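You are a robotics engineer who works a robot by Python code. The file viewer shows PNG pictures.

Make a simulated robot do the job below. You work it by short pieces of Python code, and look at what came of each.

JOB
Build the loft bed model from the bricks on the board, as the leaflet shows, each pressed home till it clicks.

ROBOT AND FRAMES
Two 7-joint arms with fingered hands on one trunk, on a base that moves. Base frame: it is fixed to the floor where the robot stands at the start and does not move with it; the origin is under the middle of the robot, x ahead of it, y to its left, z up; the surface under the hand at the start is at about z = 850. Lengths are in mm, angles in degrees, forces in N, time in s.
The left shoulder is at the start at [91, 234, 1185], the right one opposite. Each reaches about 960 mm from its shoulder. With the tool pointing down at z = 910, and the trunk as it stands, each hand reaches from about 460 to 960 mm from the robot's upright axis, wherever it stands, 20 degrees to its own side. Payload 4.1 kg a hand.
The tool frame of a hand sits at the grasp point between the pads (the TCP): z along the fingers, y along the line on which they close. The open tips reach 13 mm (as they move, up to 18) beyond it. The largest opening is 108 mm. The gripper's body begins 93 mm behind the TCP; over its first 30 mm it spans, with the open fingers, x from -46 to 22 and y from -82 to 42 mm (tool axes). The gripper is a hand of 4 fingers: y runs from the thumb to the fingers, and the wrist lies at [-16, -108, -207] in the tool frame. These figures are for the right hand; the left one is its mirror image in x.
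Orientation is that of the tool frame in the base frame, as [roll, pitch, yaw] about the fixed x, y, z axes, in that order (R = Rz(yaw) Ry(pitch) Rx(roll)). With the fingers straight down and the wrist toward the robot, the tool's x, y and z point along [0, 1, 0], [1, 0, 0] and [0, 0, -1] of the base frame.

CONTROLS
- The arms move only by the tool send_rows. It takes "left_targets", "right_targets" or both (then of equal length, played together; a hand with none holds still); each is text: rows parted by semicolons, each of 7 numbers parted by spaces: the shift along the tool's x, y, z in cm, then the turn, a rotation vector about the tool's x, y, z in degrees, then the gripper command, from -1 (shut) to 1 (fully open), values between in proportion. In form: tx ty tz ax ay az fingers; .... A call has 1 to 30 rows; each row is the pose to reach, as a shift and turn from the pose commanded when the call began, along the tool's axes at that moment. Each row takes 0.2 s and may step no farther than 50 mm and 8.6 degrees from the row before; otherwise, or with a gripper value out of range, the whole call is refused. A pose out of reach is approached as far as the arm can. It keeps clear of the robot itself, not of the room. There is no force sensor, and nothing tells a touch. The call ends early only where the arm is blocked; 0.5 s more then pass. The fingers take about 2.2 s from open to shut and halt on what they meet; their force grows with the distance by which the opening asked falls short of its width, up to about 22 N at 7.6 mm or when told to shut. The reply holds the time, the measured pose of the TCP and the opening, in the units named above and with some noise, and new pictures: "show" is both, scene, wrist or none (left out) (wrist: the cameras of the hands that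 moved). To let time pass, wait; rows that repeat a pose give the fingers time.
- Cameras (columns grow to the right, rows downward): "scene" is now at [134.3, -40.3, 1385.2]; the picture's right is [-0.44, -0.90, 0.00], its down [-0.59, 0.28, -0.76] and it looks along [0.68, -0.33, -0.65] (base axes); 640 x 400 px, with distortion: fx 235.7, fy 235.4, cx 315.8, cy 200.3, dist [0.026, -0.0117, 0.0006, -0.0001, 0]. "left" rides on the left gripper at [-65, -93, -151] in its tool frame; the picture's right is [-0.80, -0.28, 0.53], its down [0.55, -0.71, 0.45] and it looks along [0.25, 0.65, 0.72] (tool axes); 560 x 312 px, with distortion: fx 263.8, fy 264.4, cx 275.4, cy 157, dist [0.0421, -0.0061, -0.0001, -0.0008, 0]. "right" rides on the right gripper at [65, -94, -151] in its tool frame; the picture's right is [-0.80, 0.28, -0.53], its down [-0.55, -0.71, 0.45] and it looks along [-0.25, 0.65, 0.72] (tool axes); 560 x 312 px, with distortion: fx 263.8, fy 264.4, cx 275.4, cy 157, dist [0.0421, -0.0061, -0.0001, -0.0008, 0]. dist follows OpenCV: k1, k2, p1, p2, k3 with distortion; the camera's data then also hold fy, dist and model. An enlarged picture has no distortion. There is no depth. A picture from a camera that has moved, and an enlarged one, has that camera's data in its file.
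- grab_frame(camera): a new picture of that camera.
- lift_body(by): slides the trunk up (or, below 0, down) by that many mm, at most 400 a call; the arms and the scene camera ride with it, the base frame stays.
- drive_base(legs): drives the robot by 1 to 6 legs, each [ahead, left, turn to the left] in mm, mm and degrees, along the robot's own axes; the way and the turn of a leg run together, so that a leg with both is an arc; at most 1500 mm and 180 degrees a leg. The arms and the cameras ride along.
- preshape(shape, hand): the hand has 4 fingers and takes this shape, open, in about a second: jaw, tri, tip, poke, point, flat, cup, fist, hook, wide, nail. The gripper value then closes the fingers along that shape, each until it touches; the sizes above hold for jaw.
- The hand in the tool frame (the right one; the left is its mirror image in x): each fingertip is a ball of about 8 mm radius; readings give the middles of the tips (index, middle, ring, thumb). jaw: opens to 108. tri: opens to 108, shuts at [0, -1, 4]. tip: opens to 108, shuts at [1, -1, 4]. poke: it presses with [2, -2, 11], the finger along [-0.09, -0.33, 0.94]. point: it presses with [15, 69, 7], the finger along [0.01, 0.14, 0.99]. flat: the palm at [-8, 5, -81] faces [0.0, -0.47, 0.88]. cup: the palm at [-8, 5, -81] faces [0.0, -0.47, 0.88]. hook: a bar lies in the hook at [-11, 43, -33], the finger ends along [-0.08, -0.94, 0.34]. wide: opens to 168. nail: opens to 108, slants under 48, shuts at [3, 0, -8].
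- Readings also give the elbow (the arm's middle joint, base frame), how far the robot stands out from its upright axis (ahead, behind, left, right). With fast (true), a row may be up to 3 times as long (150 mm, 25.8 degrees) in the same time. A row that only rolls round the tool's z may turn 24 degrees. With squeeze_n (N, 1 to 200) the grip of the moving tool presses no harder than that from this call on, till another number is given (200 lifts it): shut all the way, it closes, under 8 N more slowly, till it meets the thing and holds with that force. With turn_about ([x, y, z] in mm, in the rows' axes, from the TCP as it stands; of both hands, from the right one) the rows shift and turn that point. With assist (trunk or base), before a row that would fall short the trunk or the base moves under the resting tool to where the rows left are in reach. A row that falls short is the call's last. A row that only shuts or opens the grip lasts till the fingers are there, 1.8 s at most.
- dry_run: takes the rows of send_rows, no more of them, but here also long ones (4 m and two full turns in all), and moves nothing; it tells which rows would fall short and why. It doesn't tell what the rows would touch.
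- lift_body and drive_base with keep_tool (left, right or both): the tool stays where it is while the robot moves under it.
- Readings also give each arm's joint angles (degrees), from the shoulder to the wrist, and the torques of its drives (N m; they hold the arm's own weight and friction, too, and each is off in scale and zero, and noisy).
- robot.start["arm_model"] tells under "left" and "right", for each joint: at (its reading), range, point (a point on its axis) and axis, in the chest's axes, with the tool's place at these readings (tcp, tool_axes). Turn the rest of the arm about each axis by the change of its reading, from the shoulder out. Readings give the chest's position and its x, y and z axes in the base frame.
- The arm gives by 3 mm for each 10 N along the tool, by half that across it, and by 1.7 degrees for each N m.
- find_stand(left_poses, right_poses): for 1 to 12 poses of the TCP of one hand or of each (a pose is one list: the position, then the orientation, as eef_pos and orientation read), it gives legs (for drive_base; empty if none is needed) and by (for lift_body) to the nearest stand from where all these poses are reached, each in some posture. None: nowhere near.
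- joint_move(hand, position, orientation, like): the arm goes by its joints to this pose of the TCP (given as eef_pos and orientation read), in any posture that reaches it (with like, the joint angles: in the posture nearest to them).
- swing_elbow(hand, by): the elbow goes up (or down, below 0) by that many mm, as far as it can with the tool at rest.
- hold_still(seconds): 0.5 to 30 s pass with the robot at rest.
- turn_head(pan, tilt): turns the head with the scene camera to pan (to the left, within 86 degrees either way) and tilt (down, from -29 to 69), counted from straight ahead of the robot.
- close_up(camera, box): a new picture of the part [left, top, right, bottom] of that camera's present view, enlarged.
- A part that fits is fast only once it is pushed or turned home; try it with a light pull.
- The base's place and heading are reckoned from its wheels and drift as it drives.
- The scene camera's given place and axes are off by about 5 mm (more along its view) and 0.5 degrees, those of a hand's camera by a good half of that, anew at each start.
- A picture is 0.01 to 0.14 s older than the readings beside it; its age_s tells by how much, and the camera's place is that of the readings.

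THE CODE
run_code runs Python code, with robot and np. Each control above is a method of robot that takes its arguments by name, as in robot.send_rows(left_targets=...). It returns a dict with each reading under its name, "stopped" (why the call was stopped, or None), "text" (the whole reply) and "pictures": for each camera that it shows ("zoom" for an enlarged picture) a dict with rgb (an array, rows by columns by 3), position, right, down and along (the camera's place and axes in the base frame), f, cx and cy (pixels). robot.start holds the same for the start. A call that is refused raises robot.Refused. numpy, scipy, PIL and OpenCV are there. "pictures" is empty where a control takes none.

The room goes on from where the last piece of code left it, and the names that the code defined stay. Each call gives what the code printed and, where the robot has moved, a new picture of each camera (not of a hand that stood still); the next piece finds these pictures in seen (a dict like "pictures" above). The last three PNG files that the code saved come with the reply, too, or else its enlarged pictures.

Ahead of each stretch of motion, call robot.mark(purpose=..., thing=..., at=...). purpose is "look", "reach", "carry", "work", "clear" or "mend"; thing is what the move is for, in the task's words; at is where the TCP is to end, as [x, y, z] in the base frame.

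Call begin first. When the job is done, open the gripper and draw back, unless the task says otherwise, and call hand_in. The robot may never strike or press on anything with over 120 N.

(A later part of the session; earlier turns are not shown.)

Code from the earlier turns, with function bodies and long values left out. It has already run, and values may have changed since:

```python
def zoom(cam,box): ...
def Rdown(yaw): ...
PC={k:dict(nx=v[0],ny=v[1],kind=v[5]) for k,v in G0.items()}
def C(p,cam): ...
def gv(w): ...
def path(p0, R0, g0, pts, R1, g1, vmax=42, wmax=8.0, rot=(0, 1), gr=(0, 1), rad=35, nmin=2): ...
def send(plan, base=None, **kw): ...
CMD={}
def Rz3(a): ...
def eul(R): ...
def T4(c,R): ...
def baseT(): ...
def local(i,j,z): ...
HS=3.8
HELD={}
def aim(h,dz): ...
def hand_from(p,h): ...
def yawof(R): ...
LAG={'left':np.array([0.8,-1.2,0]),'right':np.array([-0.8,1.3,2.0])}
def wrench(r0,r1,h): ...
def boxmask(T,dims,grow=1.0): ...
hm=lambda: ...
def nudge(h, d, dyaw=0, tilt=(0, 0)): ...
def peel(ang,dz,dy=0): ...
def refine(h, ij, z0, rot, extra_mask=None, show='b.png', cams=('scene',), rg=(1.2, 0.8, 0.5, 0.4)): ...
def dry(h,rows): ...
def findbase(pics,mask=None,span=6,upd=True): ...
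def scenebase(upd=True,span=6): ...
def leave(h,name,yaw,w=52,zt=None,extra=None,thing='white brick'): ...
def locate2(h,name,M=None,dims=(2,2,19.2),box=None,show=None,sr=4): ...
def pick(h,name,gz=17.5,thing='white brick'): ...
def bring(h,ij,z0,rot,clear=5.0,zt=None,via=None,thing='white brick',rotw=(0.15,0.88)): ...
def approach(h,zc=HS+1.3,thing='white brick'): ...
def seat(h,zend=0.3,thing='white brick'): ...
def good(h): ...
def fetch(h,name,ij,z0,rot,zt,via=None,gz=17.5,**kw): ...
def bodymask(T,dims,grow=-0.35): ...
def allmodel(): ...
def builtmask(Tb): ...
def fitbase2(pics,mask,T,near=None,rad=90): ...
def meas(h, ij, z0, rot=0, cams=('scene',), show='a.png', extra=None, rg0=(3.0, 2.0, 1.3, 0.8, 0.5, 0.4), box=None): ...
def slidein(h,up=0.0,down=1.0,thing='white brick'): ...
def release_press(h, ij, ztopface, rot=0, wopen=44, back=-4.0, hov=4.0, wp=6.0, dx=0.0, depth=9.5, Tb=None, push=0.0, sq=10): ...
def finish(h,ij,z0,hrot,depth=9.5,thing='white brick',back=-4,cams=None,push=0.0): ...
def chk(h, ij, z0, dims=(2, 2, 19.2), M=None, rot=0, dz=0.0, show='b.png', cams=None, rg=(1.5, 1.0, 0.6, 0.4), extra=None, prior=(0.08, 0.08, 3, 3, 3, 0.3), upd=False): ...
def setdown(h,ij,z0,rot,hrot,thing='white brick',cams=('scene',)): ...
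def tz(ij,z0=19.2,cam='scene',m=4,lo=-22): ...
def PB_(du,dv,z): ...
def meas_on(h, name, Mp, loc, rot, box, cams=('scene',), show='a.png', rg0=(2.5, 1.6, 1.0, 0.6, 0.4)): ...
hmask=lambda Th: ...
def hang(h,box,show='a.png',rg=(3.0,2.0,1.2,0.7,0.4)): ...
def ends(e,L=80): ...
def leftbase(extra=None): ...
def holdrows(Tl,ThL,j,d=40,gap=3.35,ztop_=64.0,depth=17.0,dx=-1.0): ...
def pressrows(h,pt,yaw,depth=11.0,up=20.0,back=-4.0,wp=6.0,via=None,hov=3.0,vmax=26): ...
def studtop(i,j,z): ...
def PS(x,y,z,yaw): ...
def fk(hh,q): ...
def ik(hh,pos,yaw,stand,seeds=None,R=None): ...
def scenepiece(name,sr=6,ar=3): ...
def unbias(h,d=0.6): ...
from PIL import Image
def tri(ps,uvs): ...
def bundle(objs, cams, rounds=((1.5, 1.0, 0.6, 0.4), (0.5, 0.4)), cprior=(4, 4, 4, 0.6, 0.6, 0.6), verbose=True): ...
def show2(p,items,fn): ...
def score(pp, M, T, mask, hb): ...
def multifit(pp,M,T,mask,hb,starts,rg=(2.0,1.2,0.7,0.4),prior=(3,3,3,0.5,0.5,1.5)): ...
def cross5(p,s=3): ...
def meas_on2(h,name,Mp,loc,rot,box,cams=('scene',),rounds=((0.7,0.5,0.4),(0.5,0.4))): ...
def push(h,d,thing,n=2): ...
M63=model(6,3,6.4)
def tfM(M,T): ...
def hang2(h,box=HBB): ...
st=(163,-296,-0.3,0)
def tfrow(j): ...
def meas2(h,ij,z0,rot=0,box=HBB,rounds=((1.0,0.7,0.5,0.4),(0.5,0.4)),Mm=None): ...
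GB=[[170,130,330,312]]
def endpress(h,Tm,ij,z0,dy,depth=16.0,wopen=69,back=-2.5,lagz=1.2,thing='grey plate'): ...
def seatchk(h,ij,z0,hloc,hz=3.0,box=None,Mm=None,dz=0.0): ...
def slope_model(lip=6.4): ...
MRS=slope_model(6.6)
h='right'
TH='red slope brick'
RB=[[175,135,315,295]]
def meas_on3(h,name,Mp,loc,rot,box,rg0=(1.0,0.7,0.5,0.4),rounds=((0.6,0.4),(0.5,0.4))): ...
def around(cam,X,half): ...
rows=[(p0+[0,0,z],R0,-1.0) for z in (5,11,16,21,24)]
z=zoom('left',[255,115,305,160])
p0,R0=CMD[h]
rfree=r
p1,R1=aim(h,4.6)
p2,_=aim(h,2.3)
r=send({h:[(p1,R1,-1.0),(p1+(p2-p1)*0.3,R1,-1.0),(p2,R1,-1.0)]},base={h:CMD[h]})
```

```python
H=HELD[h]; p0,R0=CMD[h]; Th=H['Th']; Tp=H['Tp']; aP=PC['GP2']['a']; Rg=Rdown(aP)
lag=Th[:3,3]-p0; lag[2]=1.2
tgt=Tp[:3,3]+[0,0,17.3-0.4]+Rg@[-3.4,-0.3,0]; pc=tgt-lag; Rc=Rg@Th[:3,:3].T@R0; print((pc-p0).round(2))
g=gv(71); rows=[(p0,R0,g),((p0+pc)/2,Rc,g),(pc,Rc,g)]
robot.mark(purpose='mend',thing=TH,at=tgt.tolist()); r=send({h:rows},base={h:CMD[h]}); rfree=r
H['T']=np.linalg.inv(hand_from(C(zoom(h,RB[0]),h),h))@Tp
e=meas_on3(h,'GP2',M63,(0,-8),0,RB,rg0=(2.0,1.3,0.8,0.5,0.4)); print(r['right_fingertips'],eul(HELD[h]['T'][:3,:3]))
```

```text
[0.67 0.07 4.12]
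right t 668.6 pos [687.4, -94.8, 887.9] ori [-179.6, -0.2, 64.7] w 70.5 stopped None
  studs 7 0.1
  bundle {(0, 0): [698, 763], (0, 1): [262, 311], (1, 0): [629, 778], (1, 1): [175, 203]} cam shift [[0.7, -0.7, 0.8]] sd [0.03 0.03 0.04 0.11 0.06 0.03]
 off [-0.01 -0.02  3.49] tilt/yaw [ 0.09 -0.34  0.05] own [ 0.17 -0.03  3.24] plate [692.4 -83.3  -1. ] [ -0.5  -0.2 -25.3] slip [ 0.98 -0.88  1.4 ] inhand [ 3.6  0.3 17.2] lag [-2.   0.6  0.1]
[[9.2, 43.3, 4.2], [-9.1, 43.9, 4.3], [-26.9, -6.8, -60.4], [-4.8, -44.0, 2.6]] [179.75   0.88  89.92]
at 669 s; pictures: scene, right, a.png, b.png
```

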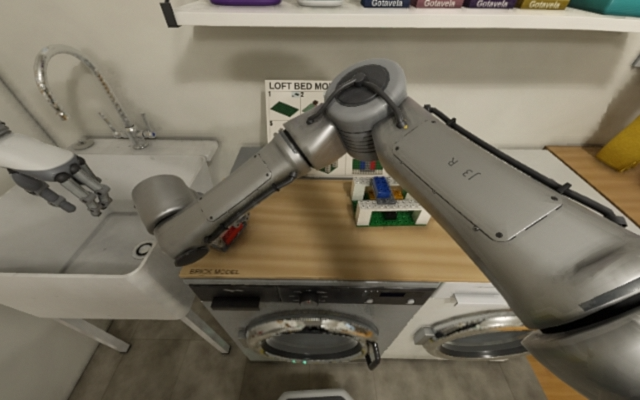

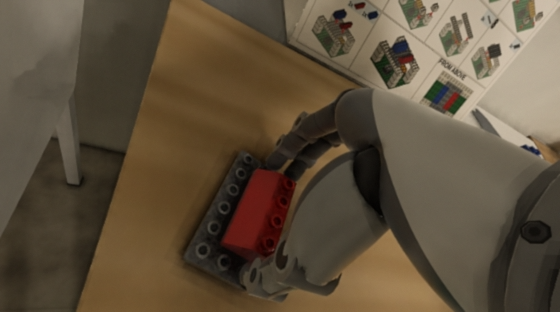

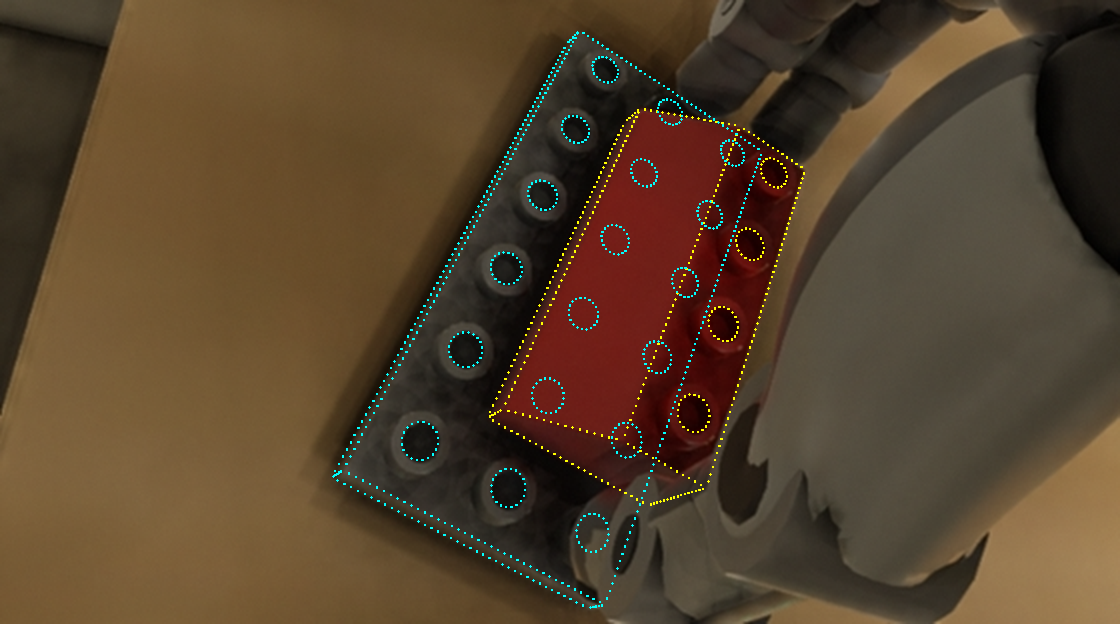

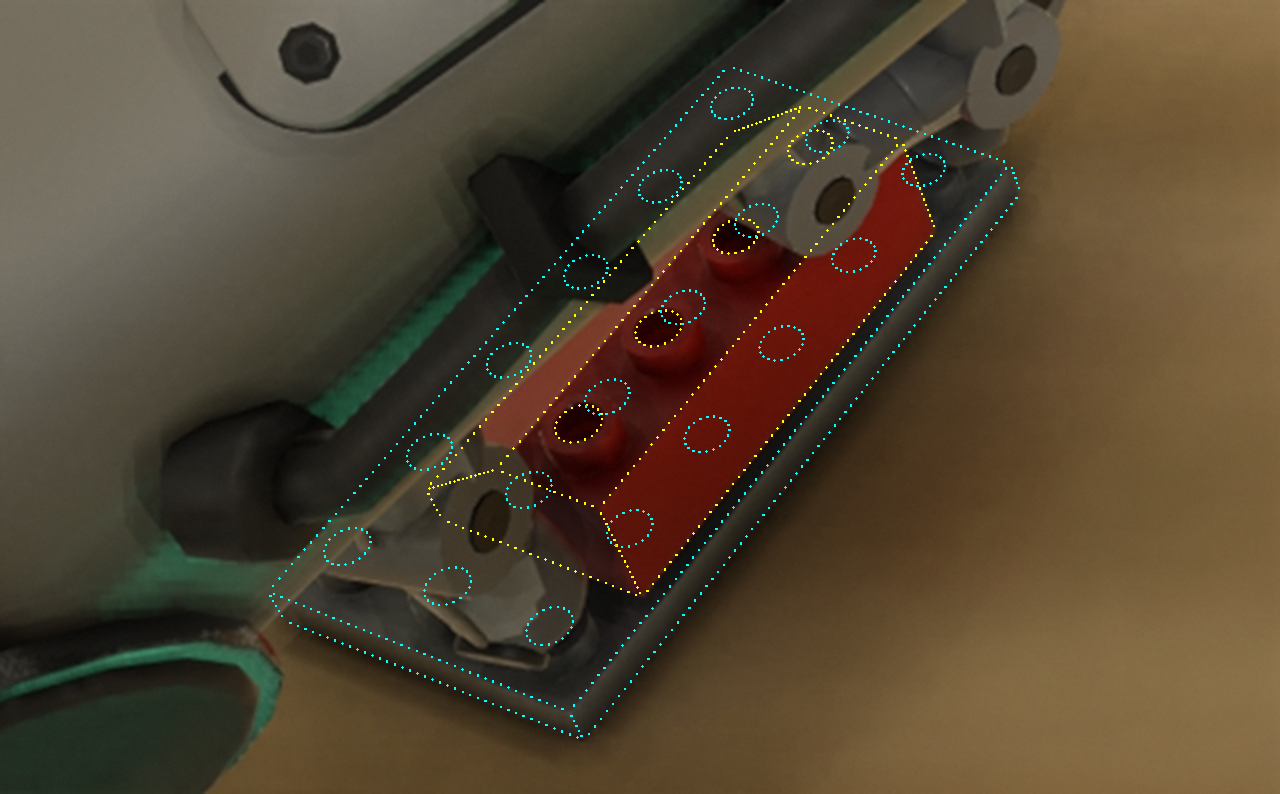

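```python
p0,R0=CMD[h]; robot.mark(purpose='mend',thing=TH,at=(p0+LAG[h]).tolist()); r=send({h:[(p0,R0,-1.0)]},base={h:CMD[h]},squeeze_n=18)
e=meas_on3(h,'GP2',M63,(0,-8),0,RB,rg0=(2.0,1.3,0.8,0.5,0.4)); print(wrench(rfree,r,h)[0].round(1),r['right_fingertips'],eul(HELD[h]['T'][:3,:3]))
```

```text
right t 669.9 pos [687.7, -94.8, 887.9] ori [-179.6, -0.2, 64.7] w 57.5 stopped None
  studs 7 0.08
  bundle {(0, 0): [649, 678], (0, 1): [230, 265], (1, 0): [626, 793], (1, 1): [221, 245]} cam shift [[1.4, -0.6, 0.2]] sd [0.03 0.03 0.04 0.1  0.07 0.03]
 off [-0.11 -0.02  3.54] tilt/yaw [ 0.61 -0.3   0.03] own [-0.03  0.04  3.42] plate [694.1 -83.6  -1. ] [ -0.5  -0.3 -25.2] slip [ 0.35  1.29 -0.19] inhand [ 3.9  1.6 17. ] lag [-1.7  0.7  0.1]
[ 0.7  0.2 -0.1  0.   0.2 -0. ] [[9.1, 37.3, 4.4], [-10.2, 36.9, 3.9], [-27.1, -6.6, -64.9], [-3.7, -37.1, 3.1]] [-179.81    0.85   89.83]
at 670 s; pictures: scene, right, a.png, b.png
```

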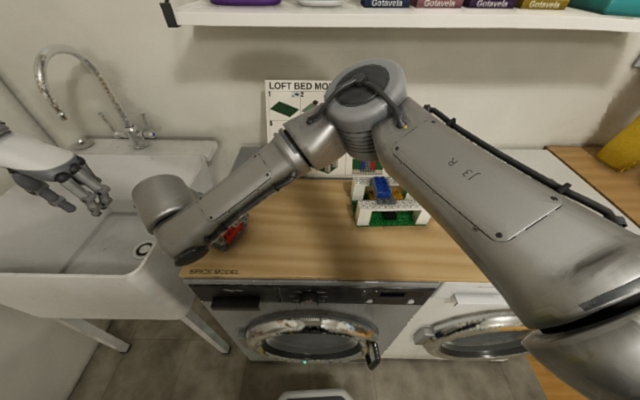

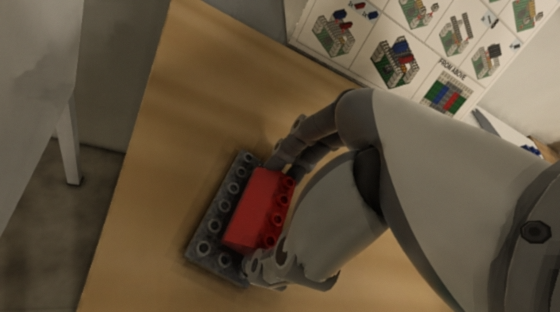

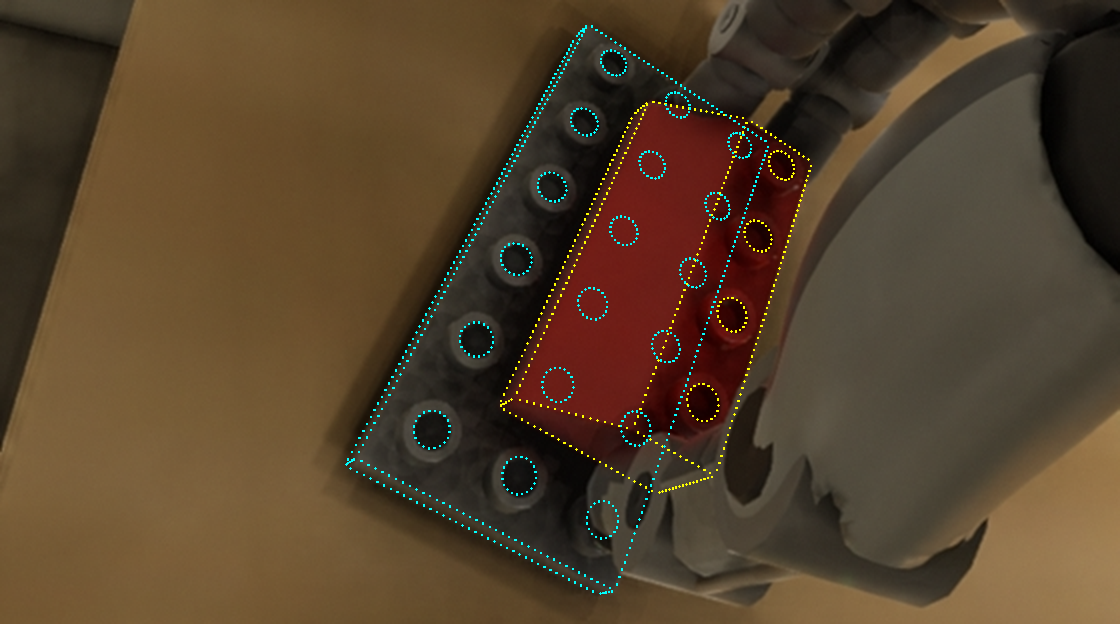

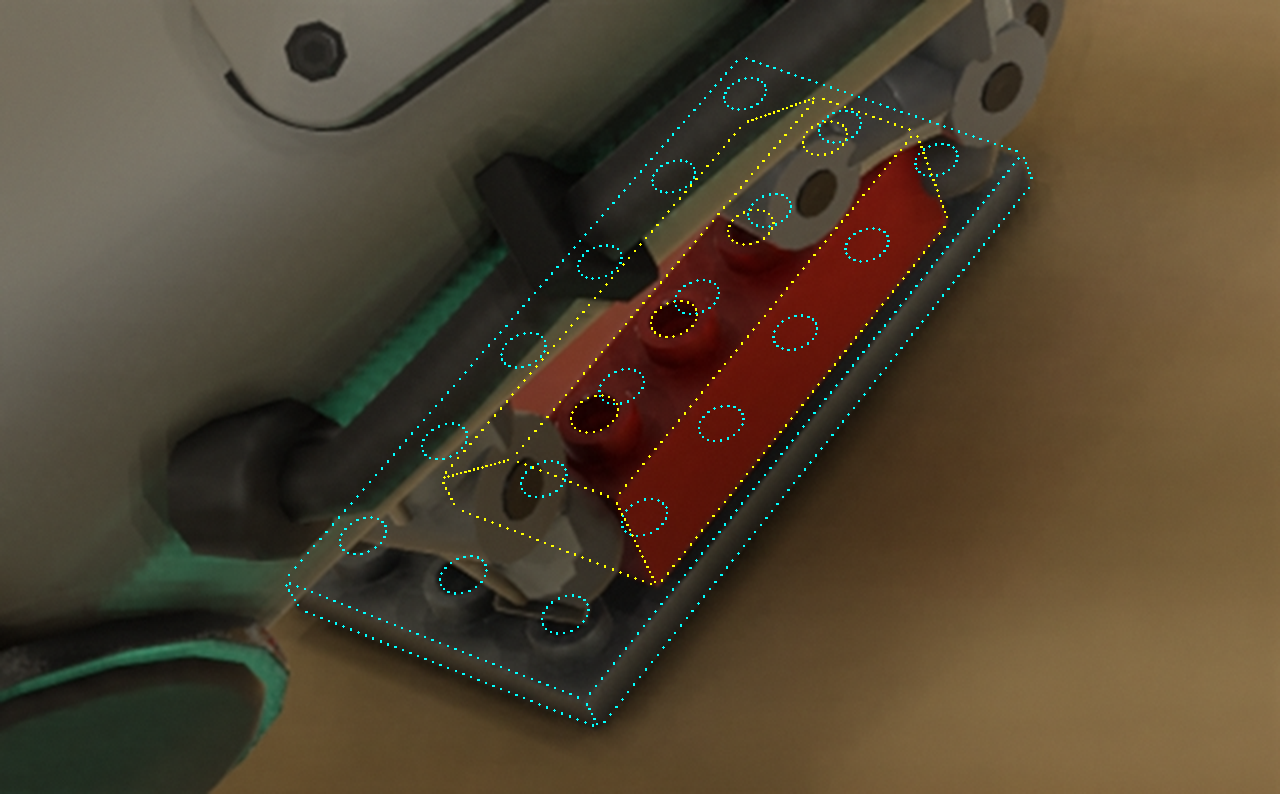

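```python
p0,R0=CMD[h]; rows=[(p0-[0,0,z],R0,-1.0) for z in (2,6,10.5)]
robot.mark(purpose='work',thing=TH,at=(rows[-1][0]+LAG[h]).tolist()); r=send({h:rows},base={h:CMD[h]},squeeze_n=22)
e=meas_on3(h,'GP2',M63,(0,-8),0,RB,rg0=(2.0,1.3,0.8,0.5,0.4)); print(wrench(rfree,r,h)[0].round(1),r['right_fingertips'],eul(HELD[h]['T'][:3,:3]))
```

```text
right t 671.0 pos [687.5, -93.7, 884.2] ori [-179.8, -0.4, 64.7] w 55.6 stopped None
  studs 7 0.11
  bundle {(0, 0): [633, 674], (0, 1): [213, 247], (1, 0): [621, 785], (1, 1): [146, 170]} cam shift [[1.5, -0.7, -0.5]] sd [0.03 0.03 0.05 0.11 0.07 0.03]
 off [-0.04  0.04  2.44] tilt/yaw [ 3.41 -0.5  -0.04] own [-0.05  0.1   2.65] plate [693.8 -83.1  -0.3] [ -0.6  -0.2 -24.7] slip [ 0.45 -0.16 -1.37] inhand [ 4.4  1.4 15.7] lag [-2.   0.5  8.8]
[-0.9 -0.1 18.2 -0.3  0.4 -0.2] [[9.1, 37.3, 4.4], [-8.8, 36.3, 3.7], [-27.4, -5.3, -71.6], [-3.7, -37.1, 3.1]] [-177.54    0.88   89.54]
at 671 s; pictures: scene, a.png, b.png
```

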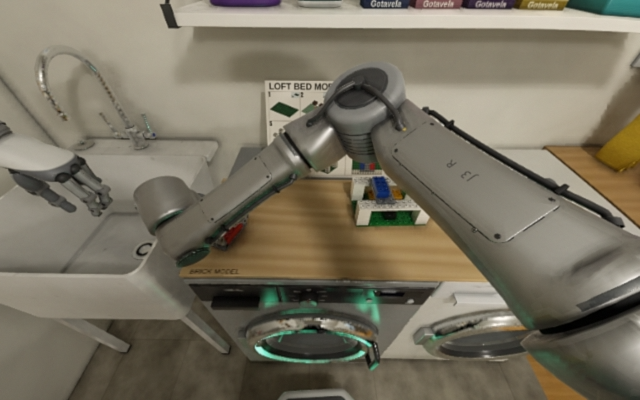

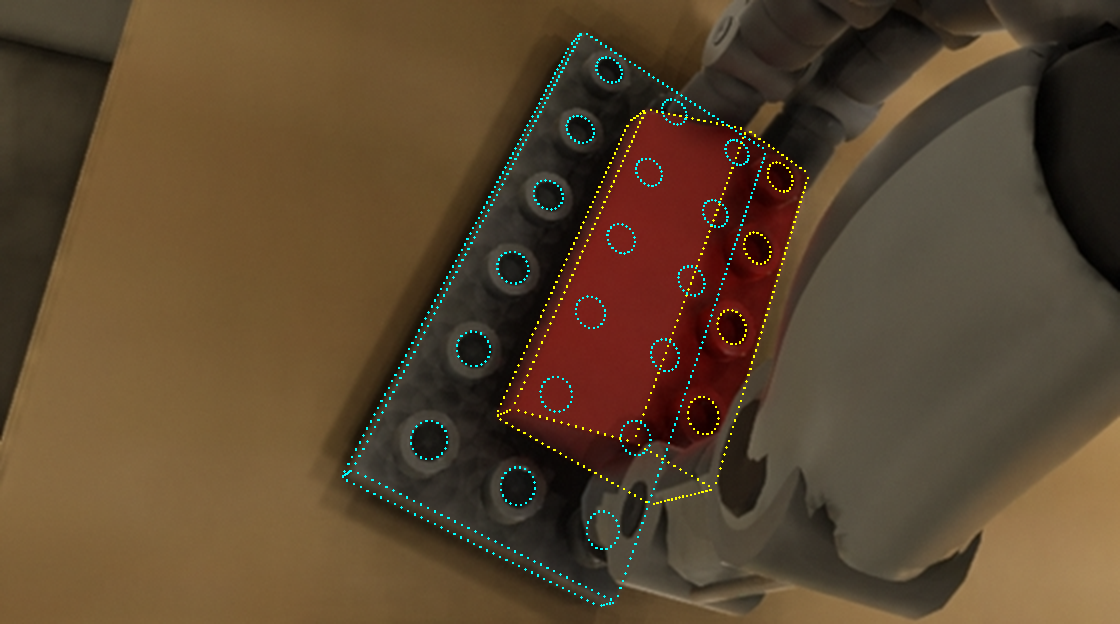

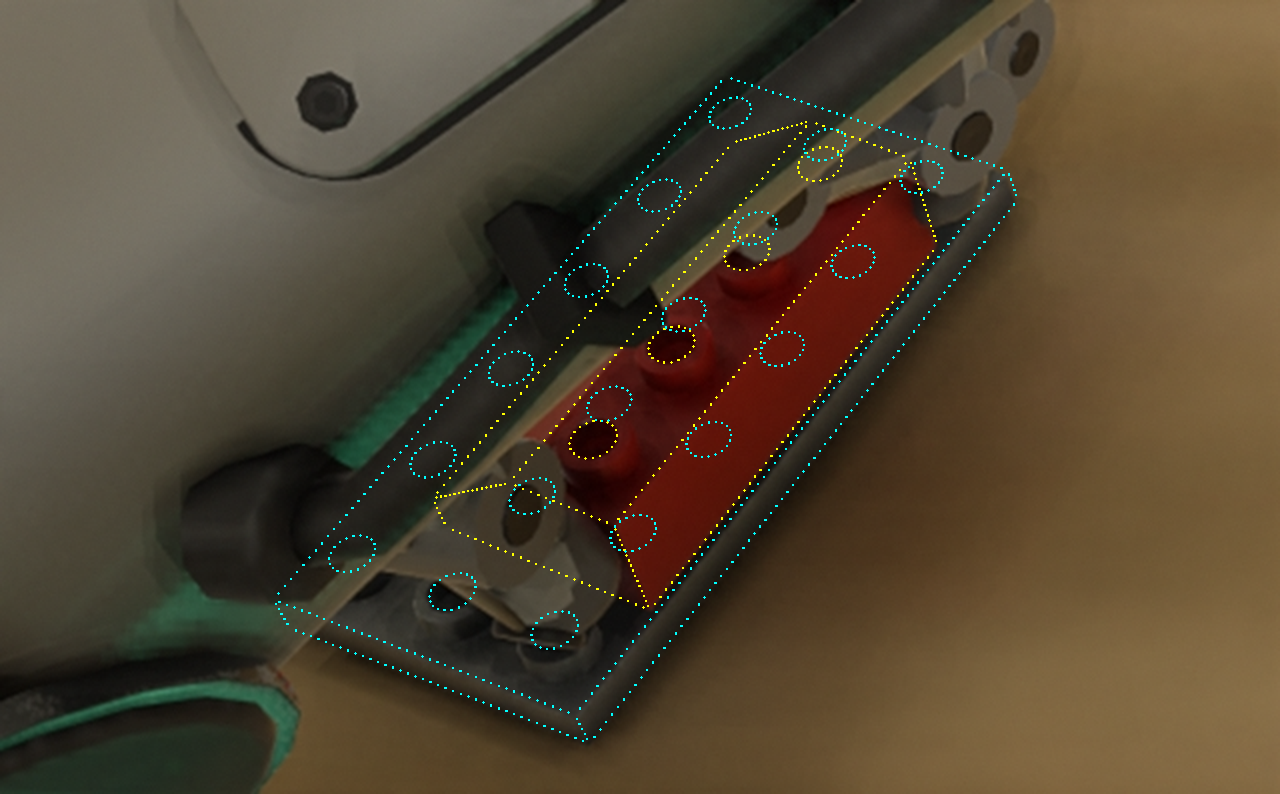

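```python
H=HELD[h]; Trel=np.linalg.inv(H['Tp'])@H['Tl']
p0,R0=CMD[h]; rows=[(p0+[0,0,z],R0,-1.0) for z in (4,9,14,18,21)]
robot.mark(purpose='carry',thing='grey plate',at=(rows[-1][0]+LAG[h]).tolist()); r=send({h:rows},base={h:CMD[h]})
print(wrench(rfree,r,h)[0].round(1),r['right_fingertips'])
z=zoom('left',[255,115,305,160]); Image.fromarray(z['rgb']).resize((1120,624),Image.LANCZOS).save('c.png')
HANDLE=dict(T=H['T'].copy(),M=MRS,dims=(4,2,19.2),name='RED'); HELD[h]=dict(T=H['T']@Trel,M=M63,dims=(6,3,6.4),name='GP2')
hang2(h,RB)
```

```text
right t 672.5 pos [687.0, -93.5, 899.3] ori [-179.5, -0.1, 64.7] w 55.3 stopped None
[ 0.7 -0.2 -0.6  0.1  0.2  0. ] [[9.1, 37.3, 4.4], [-8.8, 36.3, 3.7], [-27.4, -5.3, -71.6], [-3.7, -37.1, 3.1]]
  bundle {(0, 0): [599, 675], (0, 1): [220, 255], (1, 0): [628, 771], (1, 1): [211, 217]} cam shift [[1.3, 0.5, -0.0]] sd [0.03 0.03 0.04 0.09 0.06 0.03]
 plate [692.3 -84.7  11.9] [ -2.49   0.06 -25.03] handle on plate [ 0.08 -8.07  9.  ] [ 2.15 -0.59 -0.08] inhand [ 3.9  1.3 16.8]
at 672 s; pictures: scene, right, c.png, a.png, b.png
```

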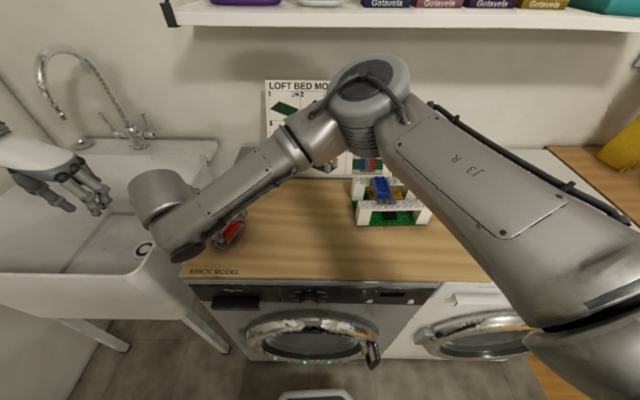

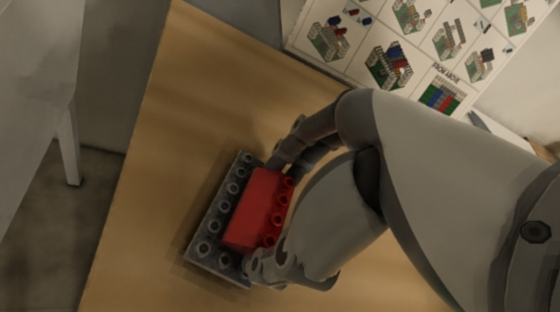

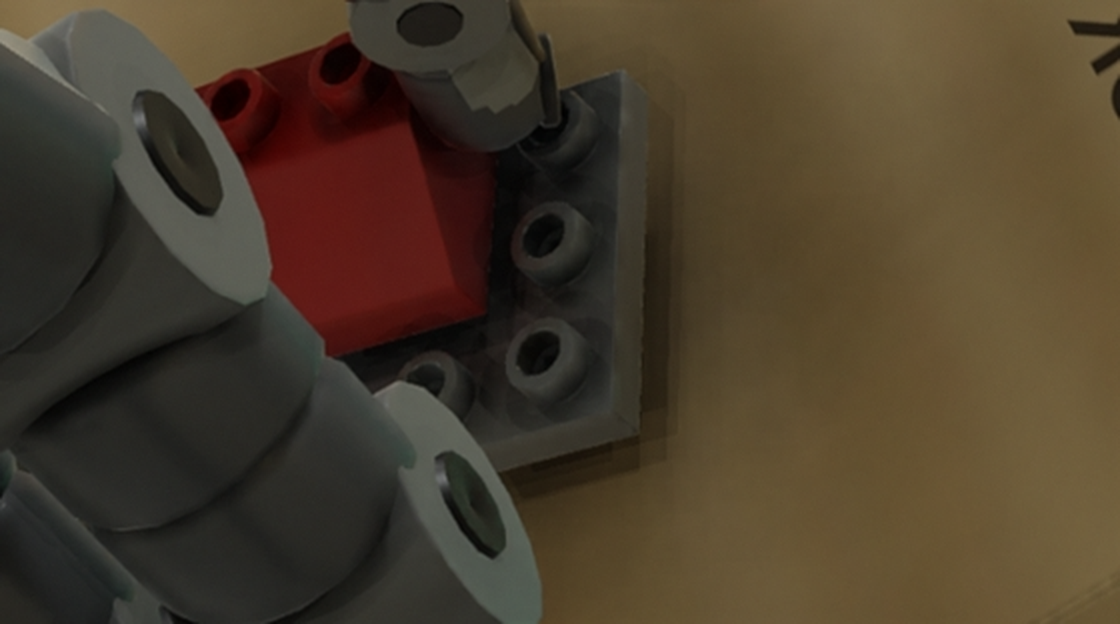

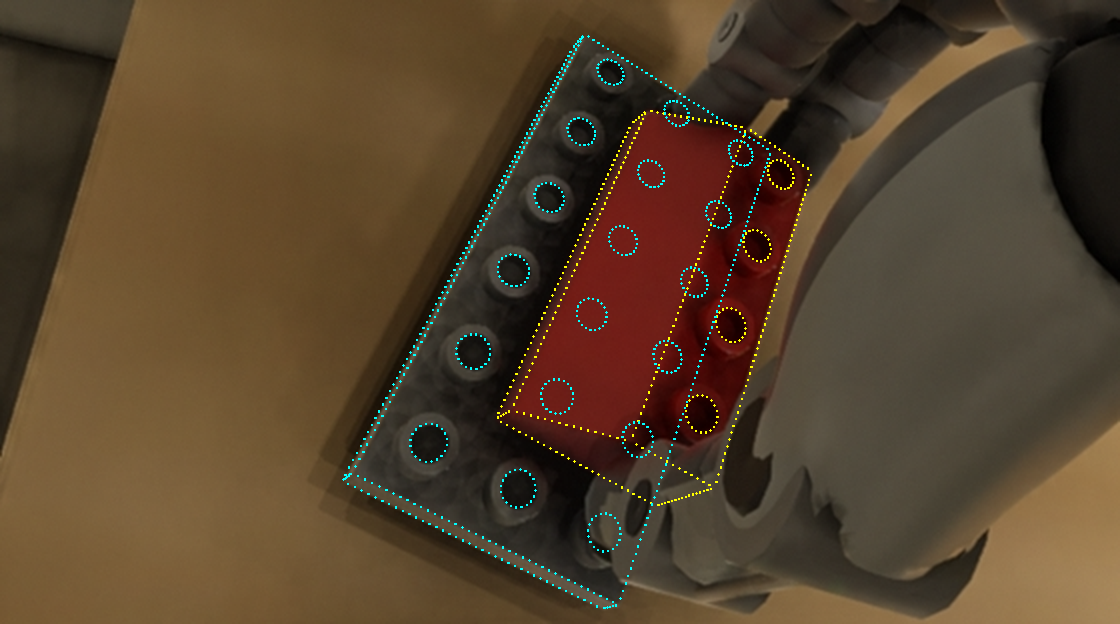

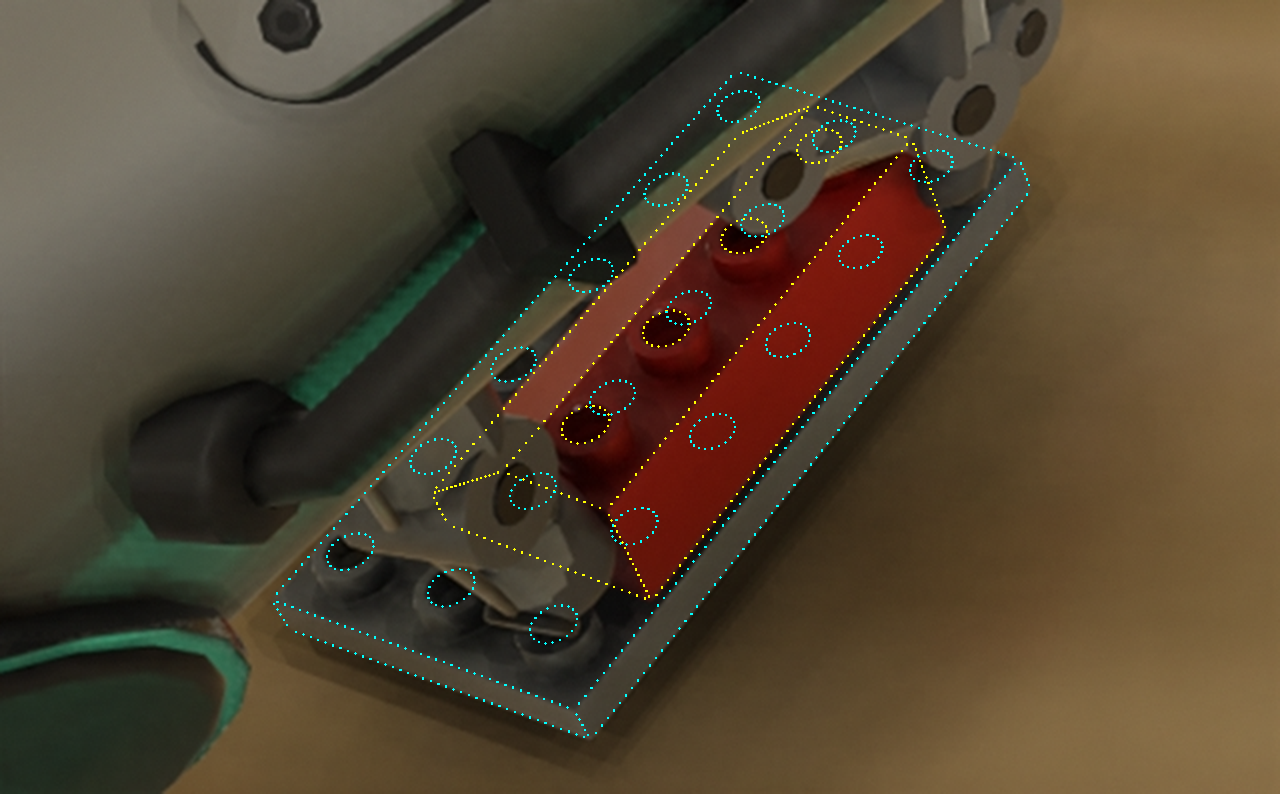

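```python
ij=(7,3.5); z0=64.0; rot=0; TH='grey plate'
H=HELD[h]; Td=baseT()@T4(local(*ij,z0+HS+5.5)+[0,-1.5,0],Rz3(rot)); Tc=Td@np.linalg.inv(H['T']); p1,R1=Tc[:3,3]-LAG[h],Tc[:3,:3]; print(p1,yawof(R1),eul(R1))
p0,R0=CMD[h]
rows=path(p0,R0,-1.0,[p0+[2,-12,22],np.array([740,-385,1003.]),np.r_[p1[:2]+[0,-2],1003],p1],R1,-1.0,vmax=30,wmax=6,rad=22,rot=(0.08,0.75)); dry(h,rows)
print([r_[0].round(0).tolist() for r_ in rows]); print(ik(h,p1,yawof(R1),st,R=R1))
```

```text
[ 766.95 -562.05  964.39] -1.5318356993966065 [-179.62   -2.42   88.45]
25 every row is in reach
right fingertips at the last pose, as now bent (base frame): [[802.0, -554.0, 962.0], [802.0, -572.0, 961.0], [760.0, -592.0, 1036.0], [728.0, -565.0, 963.0]]
[[689.0, -96.0, 900.0], [690.0, -99.0, 906.0], [691.0, -105.0, 915.0], [693.0, -117.0, 922.0], [696.0, -134.0, 928.0], [700.0, -155.0, 934.0], [704.0, -179.0, 942.0], [709.0, -207.0, 950.0], [714.0, -235.0, 958.0], [719.0, -264.0, 967.0], [724.0, -292.0, 975.0], [729.0, -320.0, 984.0], [734.0, -348.0, 992.0], [739.0, -377.0, 1000.0], [743.0, -406.0, 1003.0], [748.0, -436.0, 1003.0], [752.0, -465.0, 1003.0], [756.0, -494.0, 1003.0], [760.0, -520.0, 1003.0], [764.0, -542.0, 1003.0], [766.0, -559.0, 998.0], [767.0, -563.0, 984.0], [767.0, -563.0, 974.0], [767.0, -562.0, 967.0], [767.0, -562.0, 964.0]]
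(np.float64(0.0384054996346342), np.float64(16.915659313716603), array([ 35.58,  48.98, -24.08, 126.65,  40.94, -98.08,  54.11]))
at 672 s; pictures: scene
```

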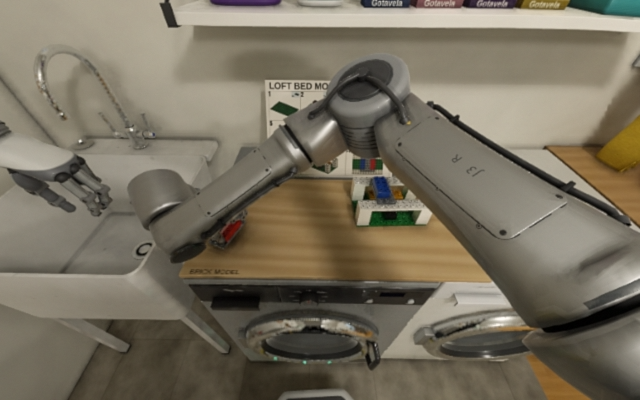

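```python
robot.mark(purpose='carry',thing=TH,at=(p1+LAG[h]).tolist()); r=send({h:rows},base={h:CMD[h]}); rfree=r
TOPX=[lambda Tm: boxmask(Tm@T4(local(4,3.5,64),np.eye(3)),(6,3,6.4)), lambda Tm: boxmask(Tm@T4(local(3.5,3.5,73.2),np.eye(3)),(4,2,19.2))]
e=meas2(h,ij,z0,box=GB)
```

```text
right t 678.0 pos [764.9, -562.4, 966.9] ori [-179.5, -2.2, 88.4] w 55.2 stopped None
  bundle {(0, 0): [751, 916], (0, 1): [806, 854], (1, 0): [1107, 1137], (1, 1): [1227, 1307], (2, 0): [610, 637], (2, 1): [564, 617]} cam shift [[-0.2, 0.2, 0.3]] sd [0.03 0.03 0.03 0.05 0.03 0.02]
 off [ 1.21 -3.79  9.34] tilt/yaw [-0.67 -0.14 -0.25] | near end [ 1.21 -3.61  9.25] far end [ 1.21 -3.97  9.44] 
  handle on plate [ 0.26 -8.09  8.89] [ 2.  -0.8 -0. ] slip [-0.07  0.34  0.26] inhand [ 3.8  1.7 17.1] base [-0.8  0.4 -0. ] 0.14 lag [-0.8 -1.2  2.5]
at 678 s; pictures: scene, right, a.png, b.png
```

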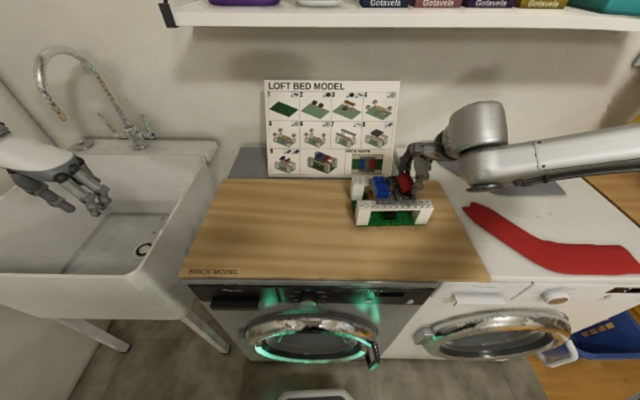

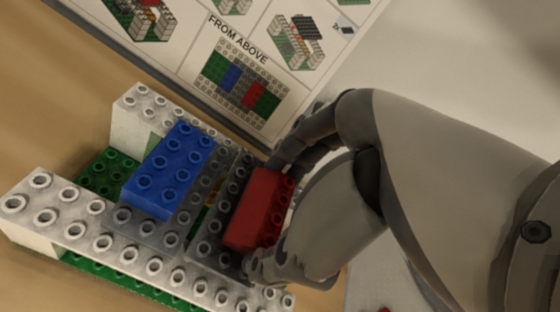

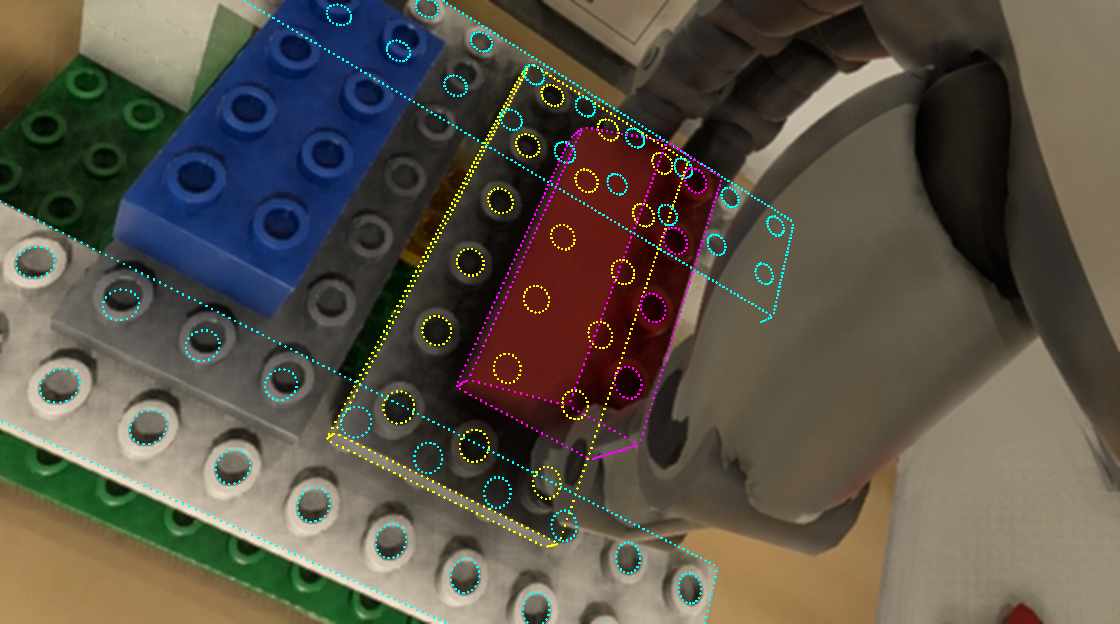

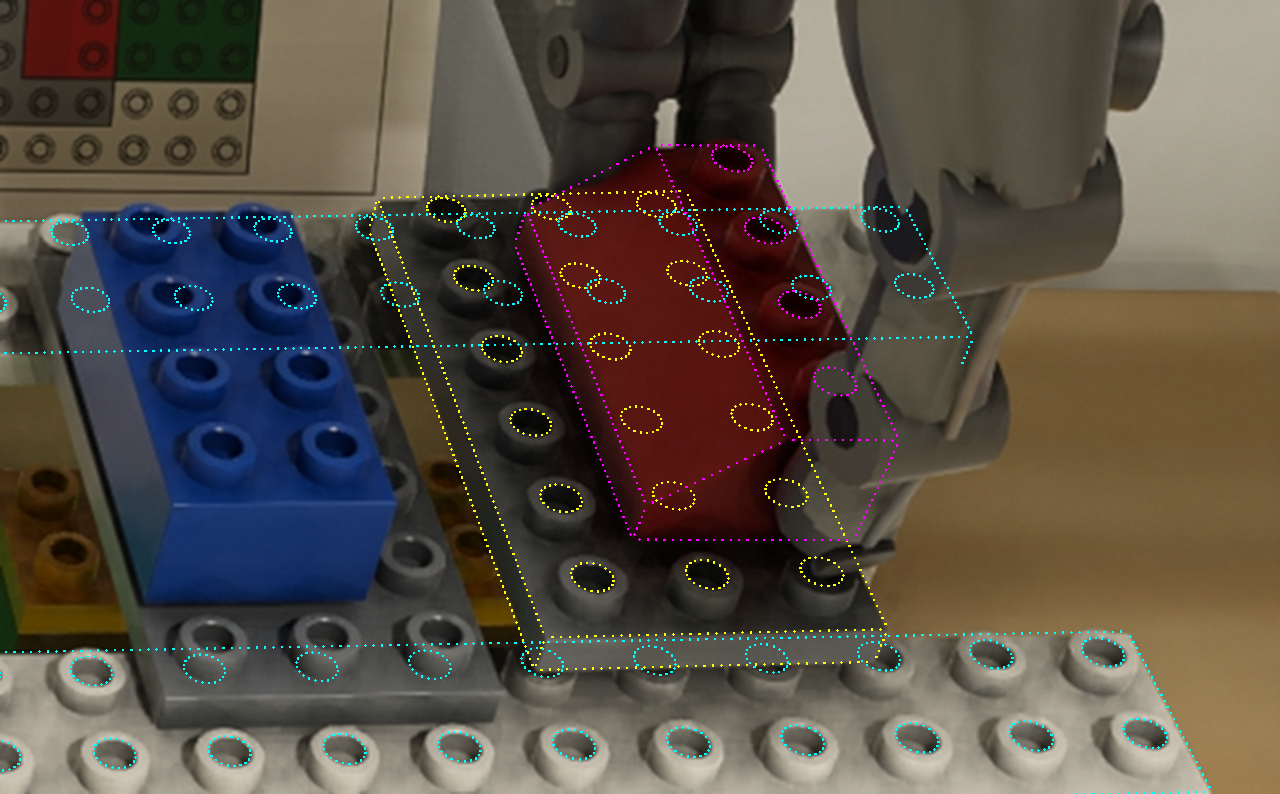

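```python
p1,R1=aim(h,HS+1.3); p1=p1+HELD[h]['Tb'][:3,:3]@[0,-1.0,0]; p0,R0=CMD[h]
robot.mark(purpose='carry',thing=TH,at=(p1+LAG[h]).tolist()); r=send({h:path(p0,R0,-1.0,[p1],R1,-1.0,vmax=4,wmax=3,nmin=1)},base={h:CMD[h]}); rfree=r
e=meas2(h,ij,z0,box=GB)
```

```text
right t 678.9 pos [765.3, -559.2, 961.8] ori [-179.5, -2.9, 88.8] w 55.2 stopped None
  bundle {(0, 0): [826, 930], (0, 1): [725, 850], (1, 0): [1139, 1183], (1, 1): [1428, 1518], (2, 0): [655, 690], (2, 1): [577, 613]} cam shift [[-0.1, -0.5, 0.8]] sd [0.02 0.03 0.03 0.06 0.03 0.02]
 off [ 0.19 -0.78  4.83] tilt/yaw [-0.3  -0.13  0.23] | near end [ 0.19 -0.94  4.74] far end [ 0.19 -0.62  4.93] 
  handle on plate [ 0.18 -8.02  8.91] [ 2.5 -0.7  0. ] slip [-0.01  0.01  0.04] inhand [ 3.8  1.7 17.1] base [-0.9  1.1 -0.4] 0.2 lag [-0.8 -0.   2. ]
at 679 s; pictures: scene, right, a.png, b.png
```

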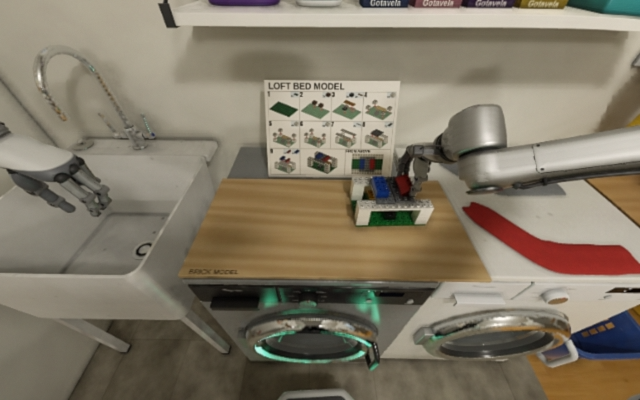

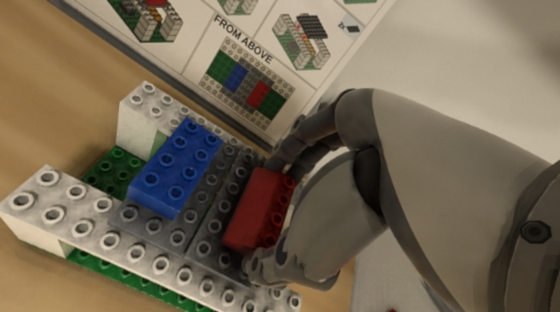

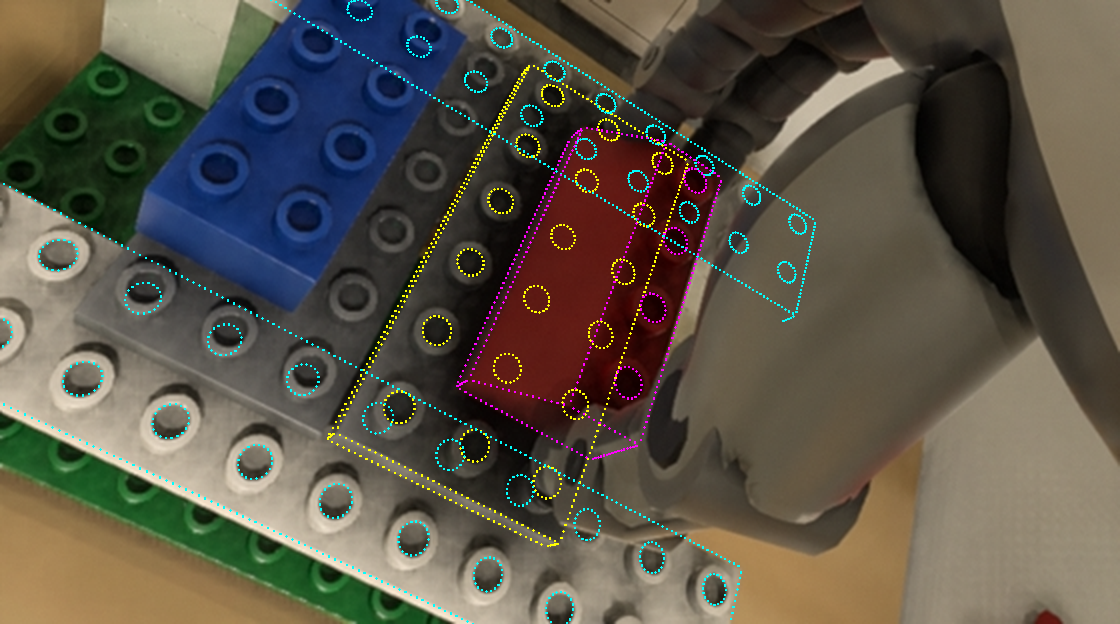

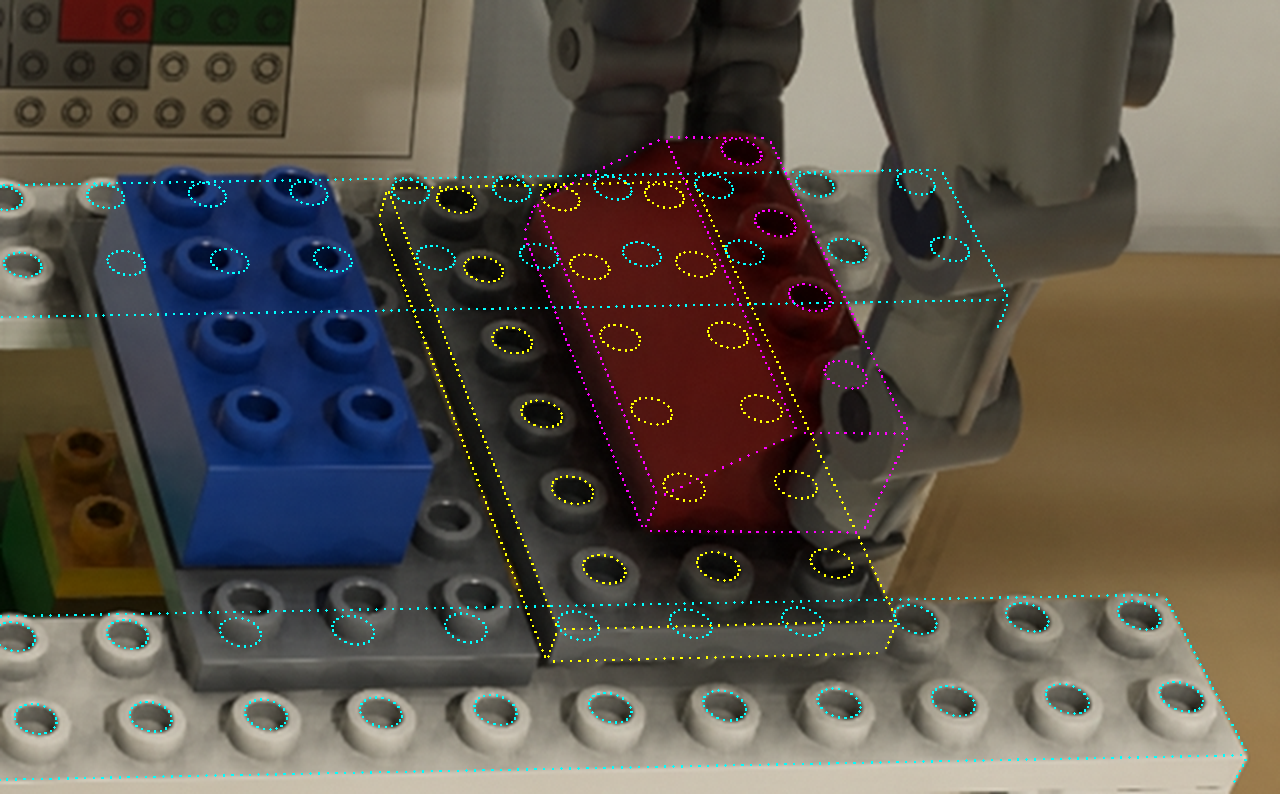

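```python
r=seat(h,1.5,TH)
e=meas2(h,ij,z0,box=GB); print(wrench(rfree,r,h)[0].round(1))
```

```text
right t 680.2 pos [765.1, -560.1, 960.0] ori [-179.5, -3.4, 88.5] w 55.2 stopped None
  bundle {(0, 0): [702, 932], (0, 1): [703, 856], (1, 0): [1157, 1194], (1, 1): [1403, 1469], (2, 0): [658, 698], (2, 1): [571, 622]} cam shift [[-0.7, -0.2, 0.3]] sd [0.02 0.03 0.03 0.06 0.02 0.02]
 off [0.04 0.05 3.4 ] tilt/yaw [ 0.84 -0.05  0.05] | near end [0.04 0.01 3.37] far end [0.04 0.08 3.44] 
  handle on plate [ 0.07 -7.96  9.05] [ 2.4 -0.8 -0. ] slip [ 0.16 -0.17 -0.39] inhand [ 4.   1.5 16.7] base [ 0.3  0.9 -0.1] 0.09 lag [ 0.3 -0.6  3.8]
[-0.7 -0.4  3.   0.  -0.1  0. ]
at 680 s; pictures: scene, a.png, b.png
```

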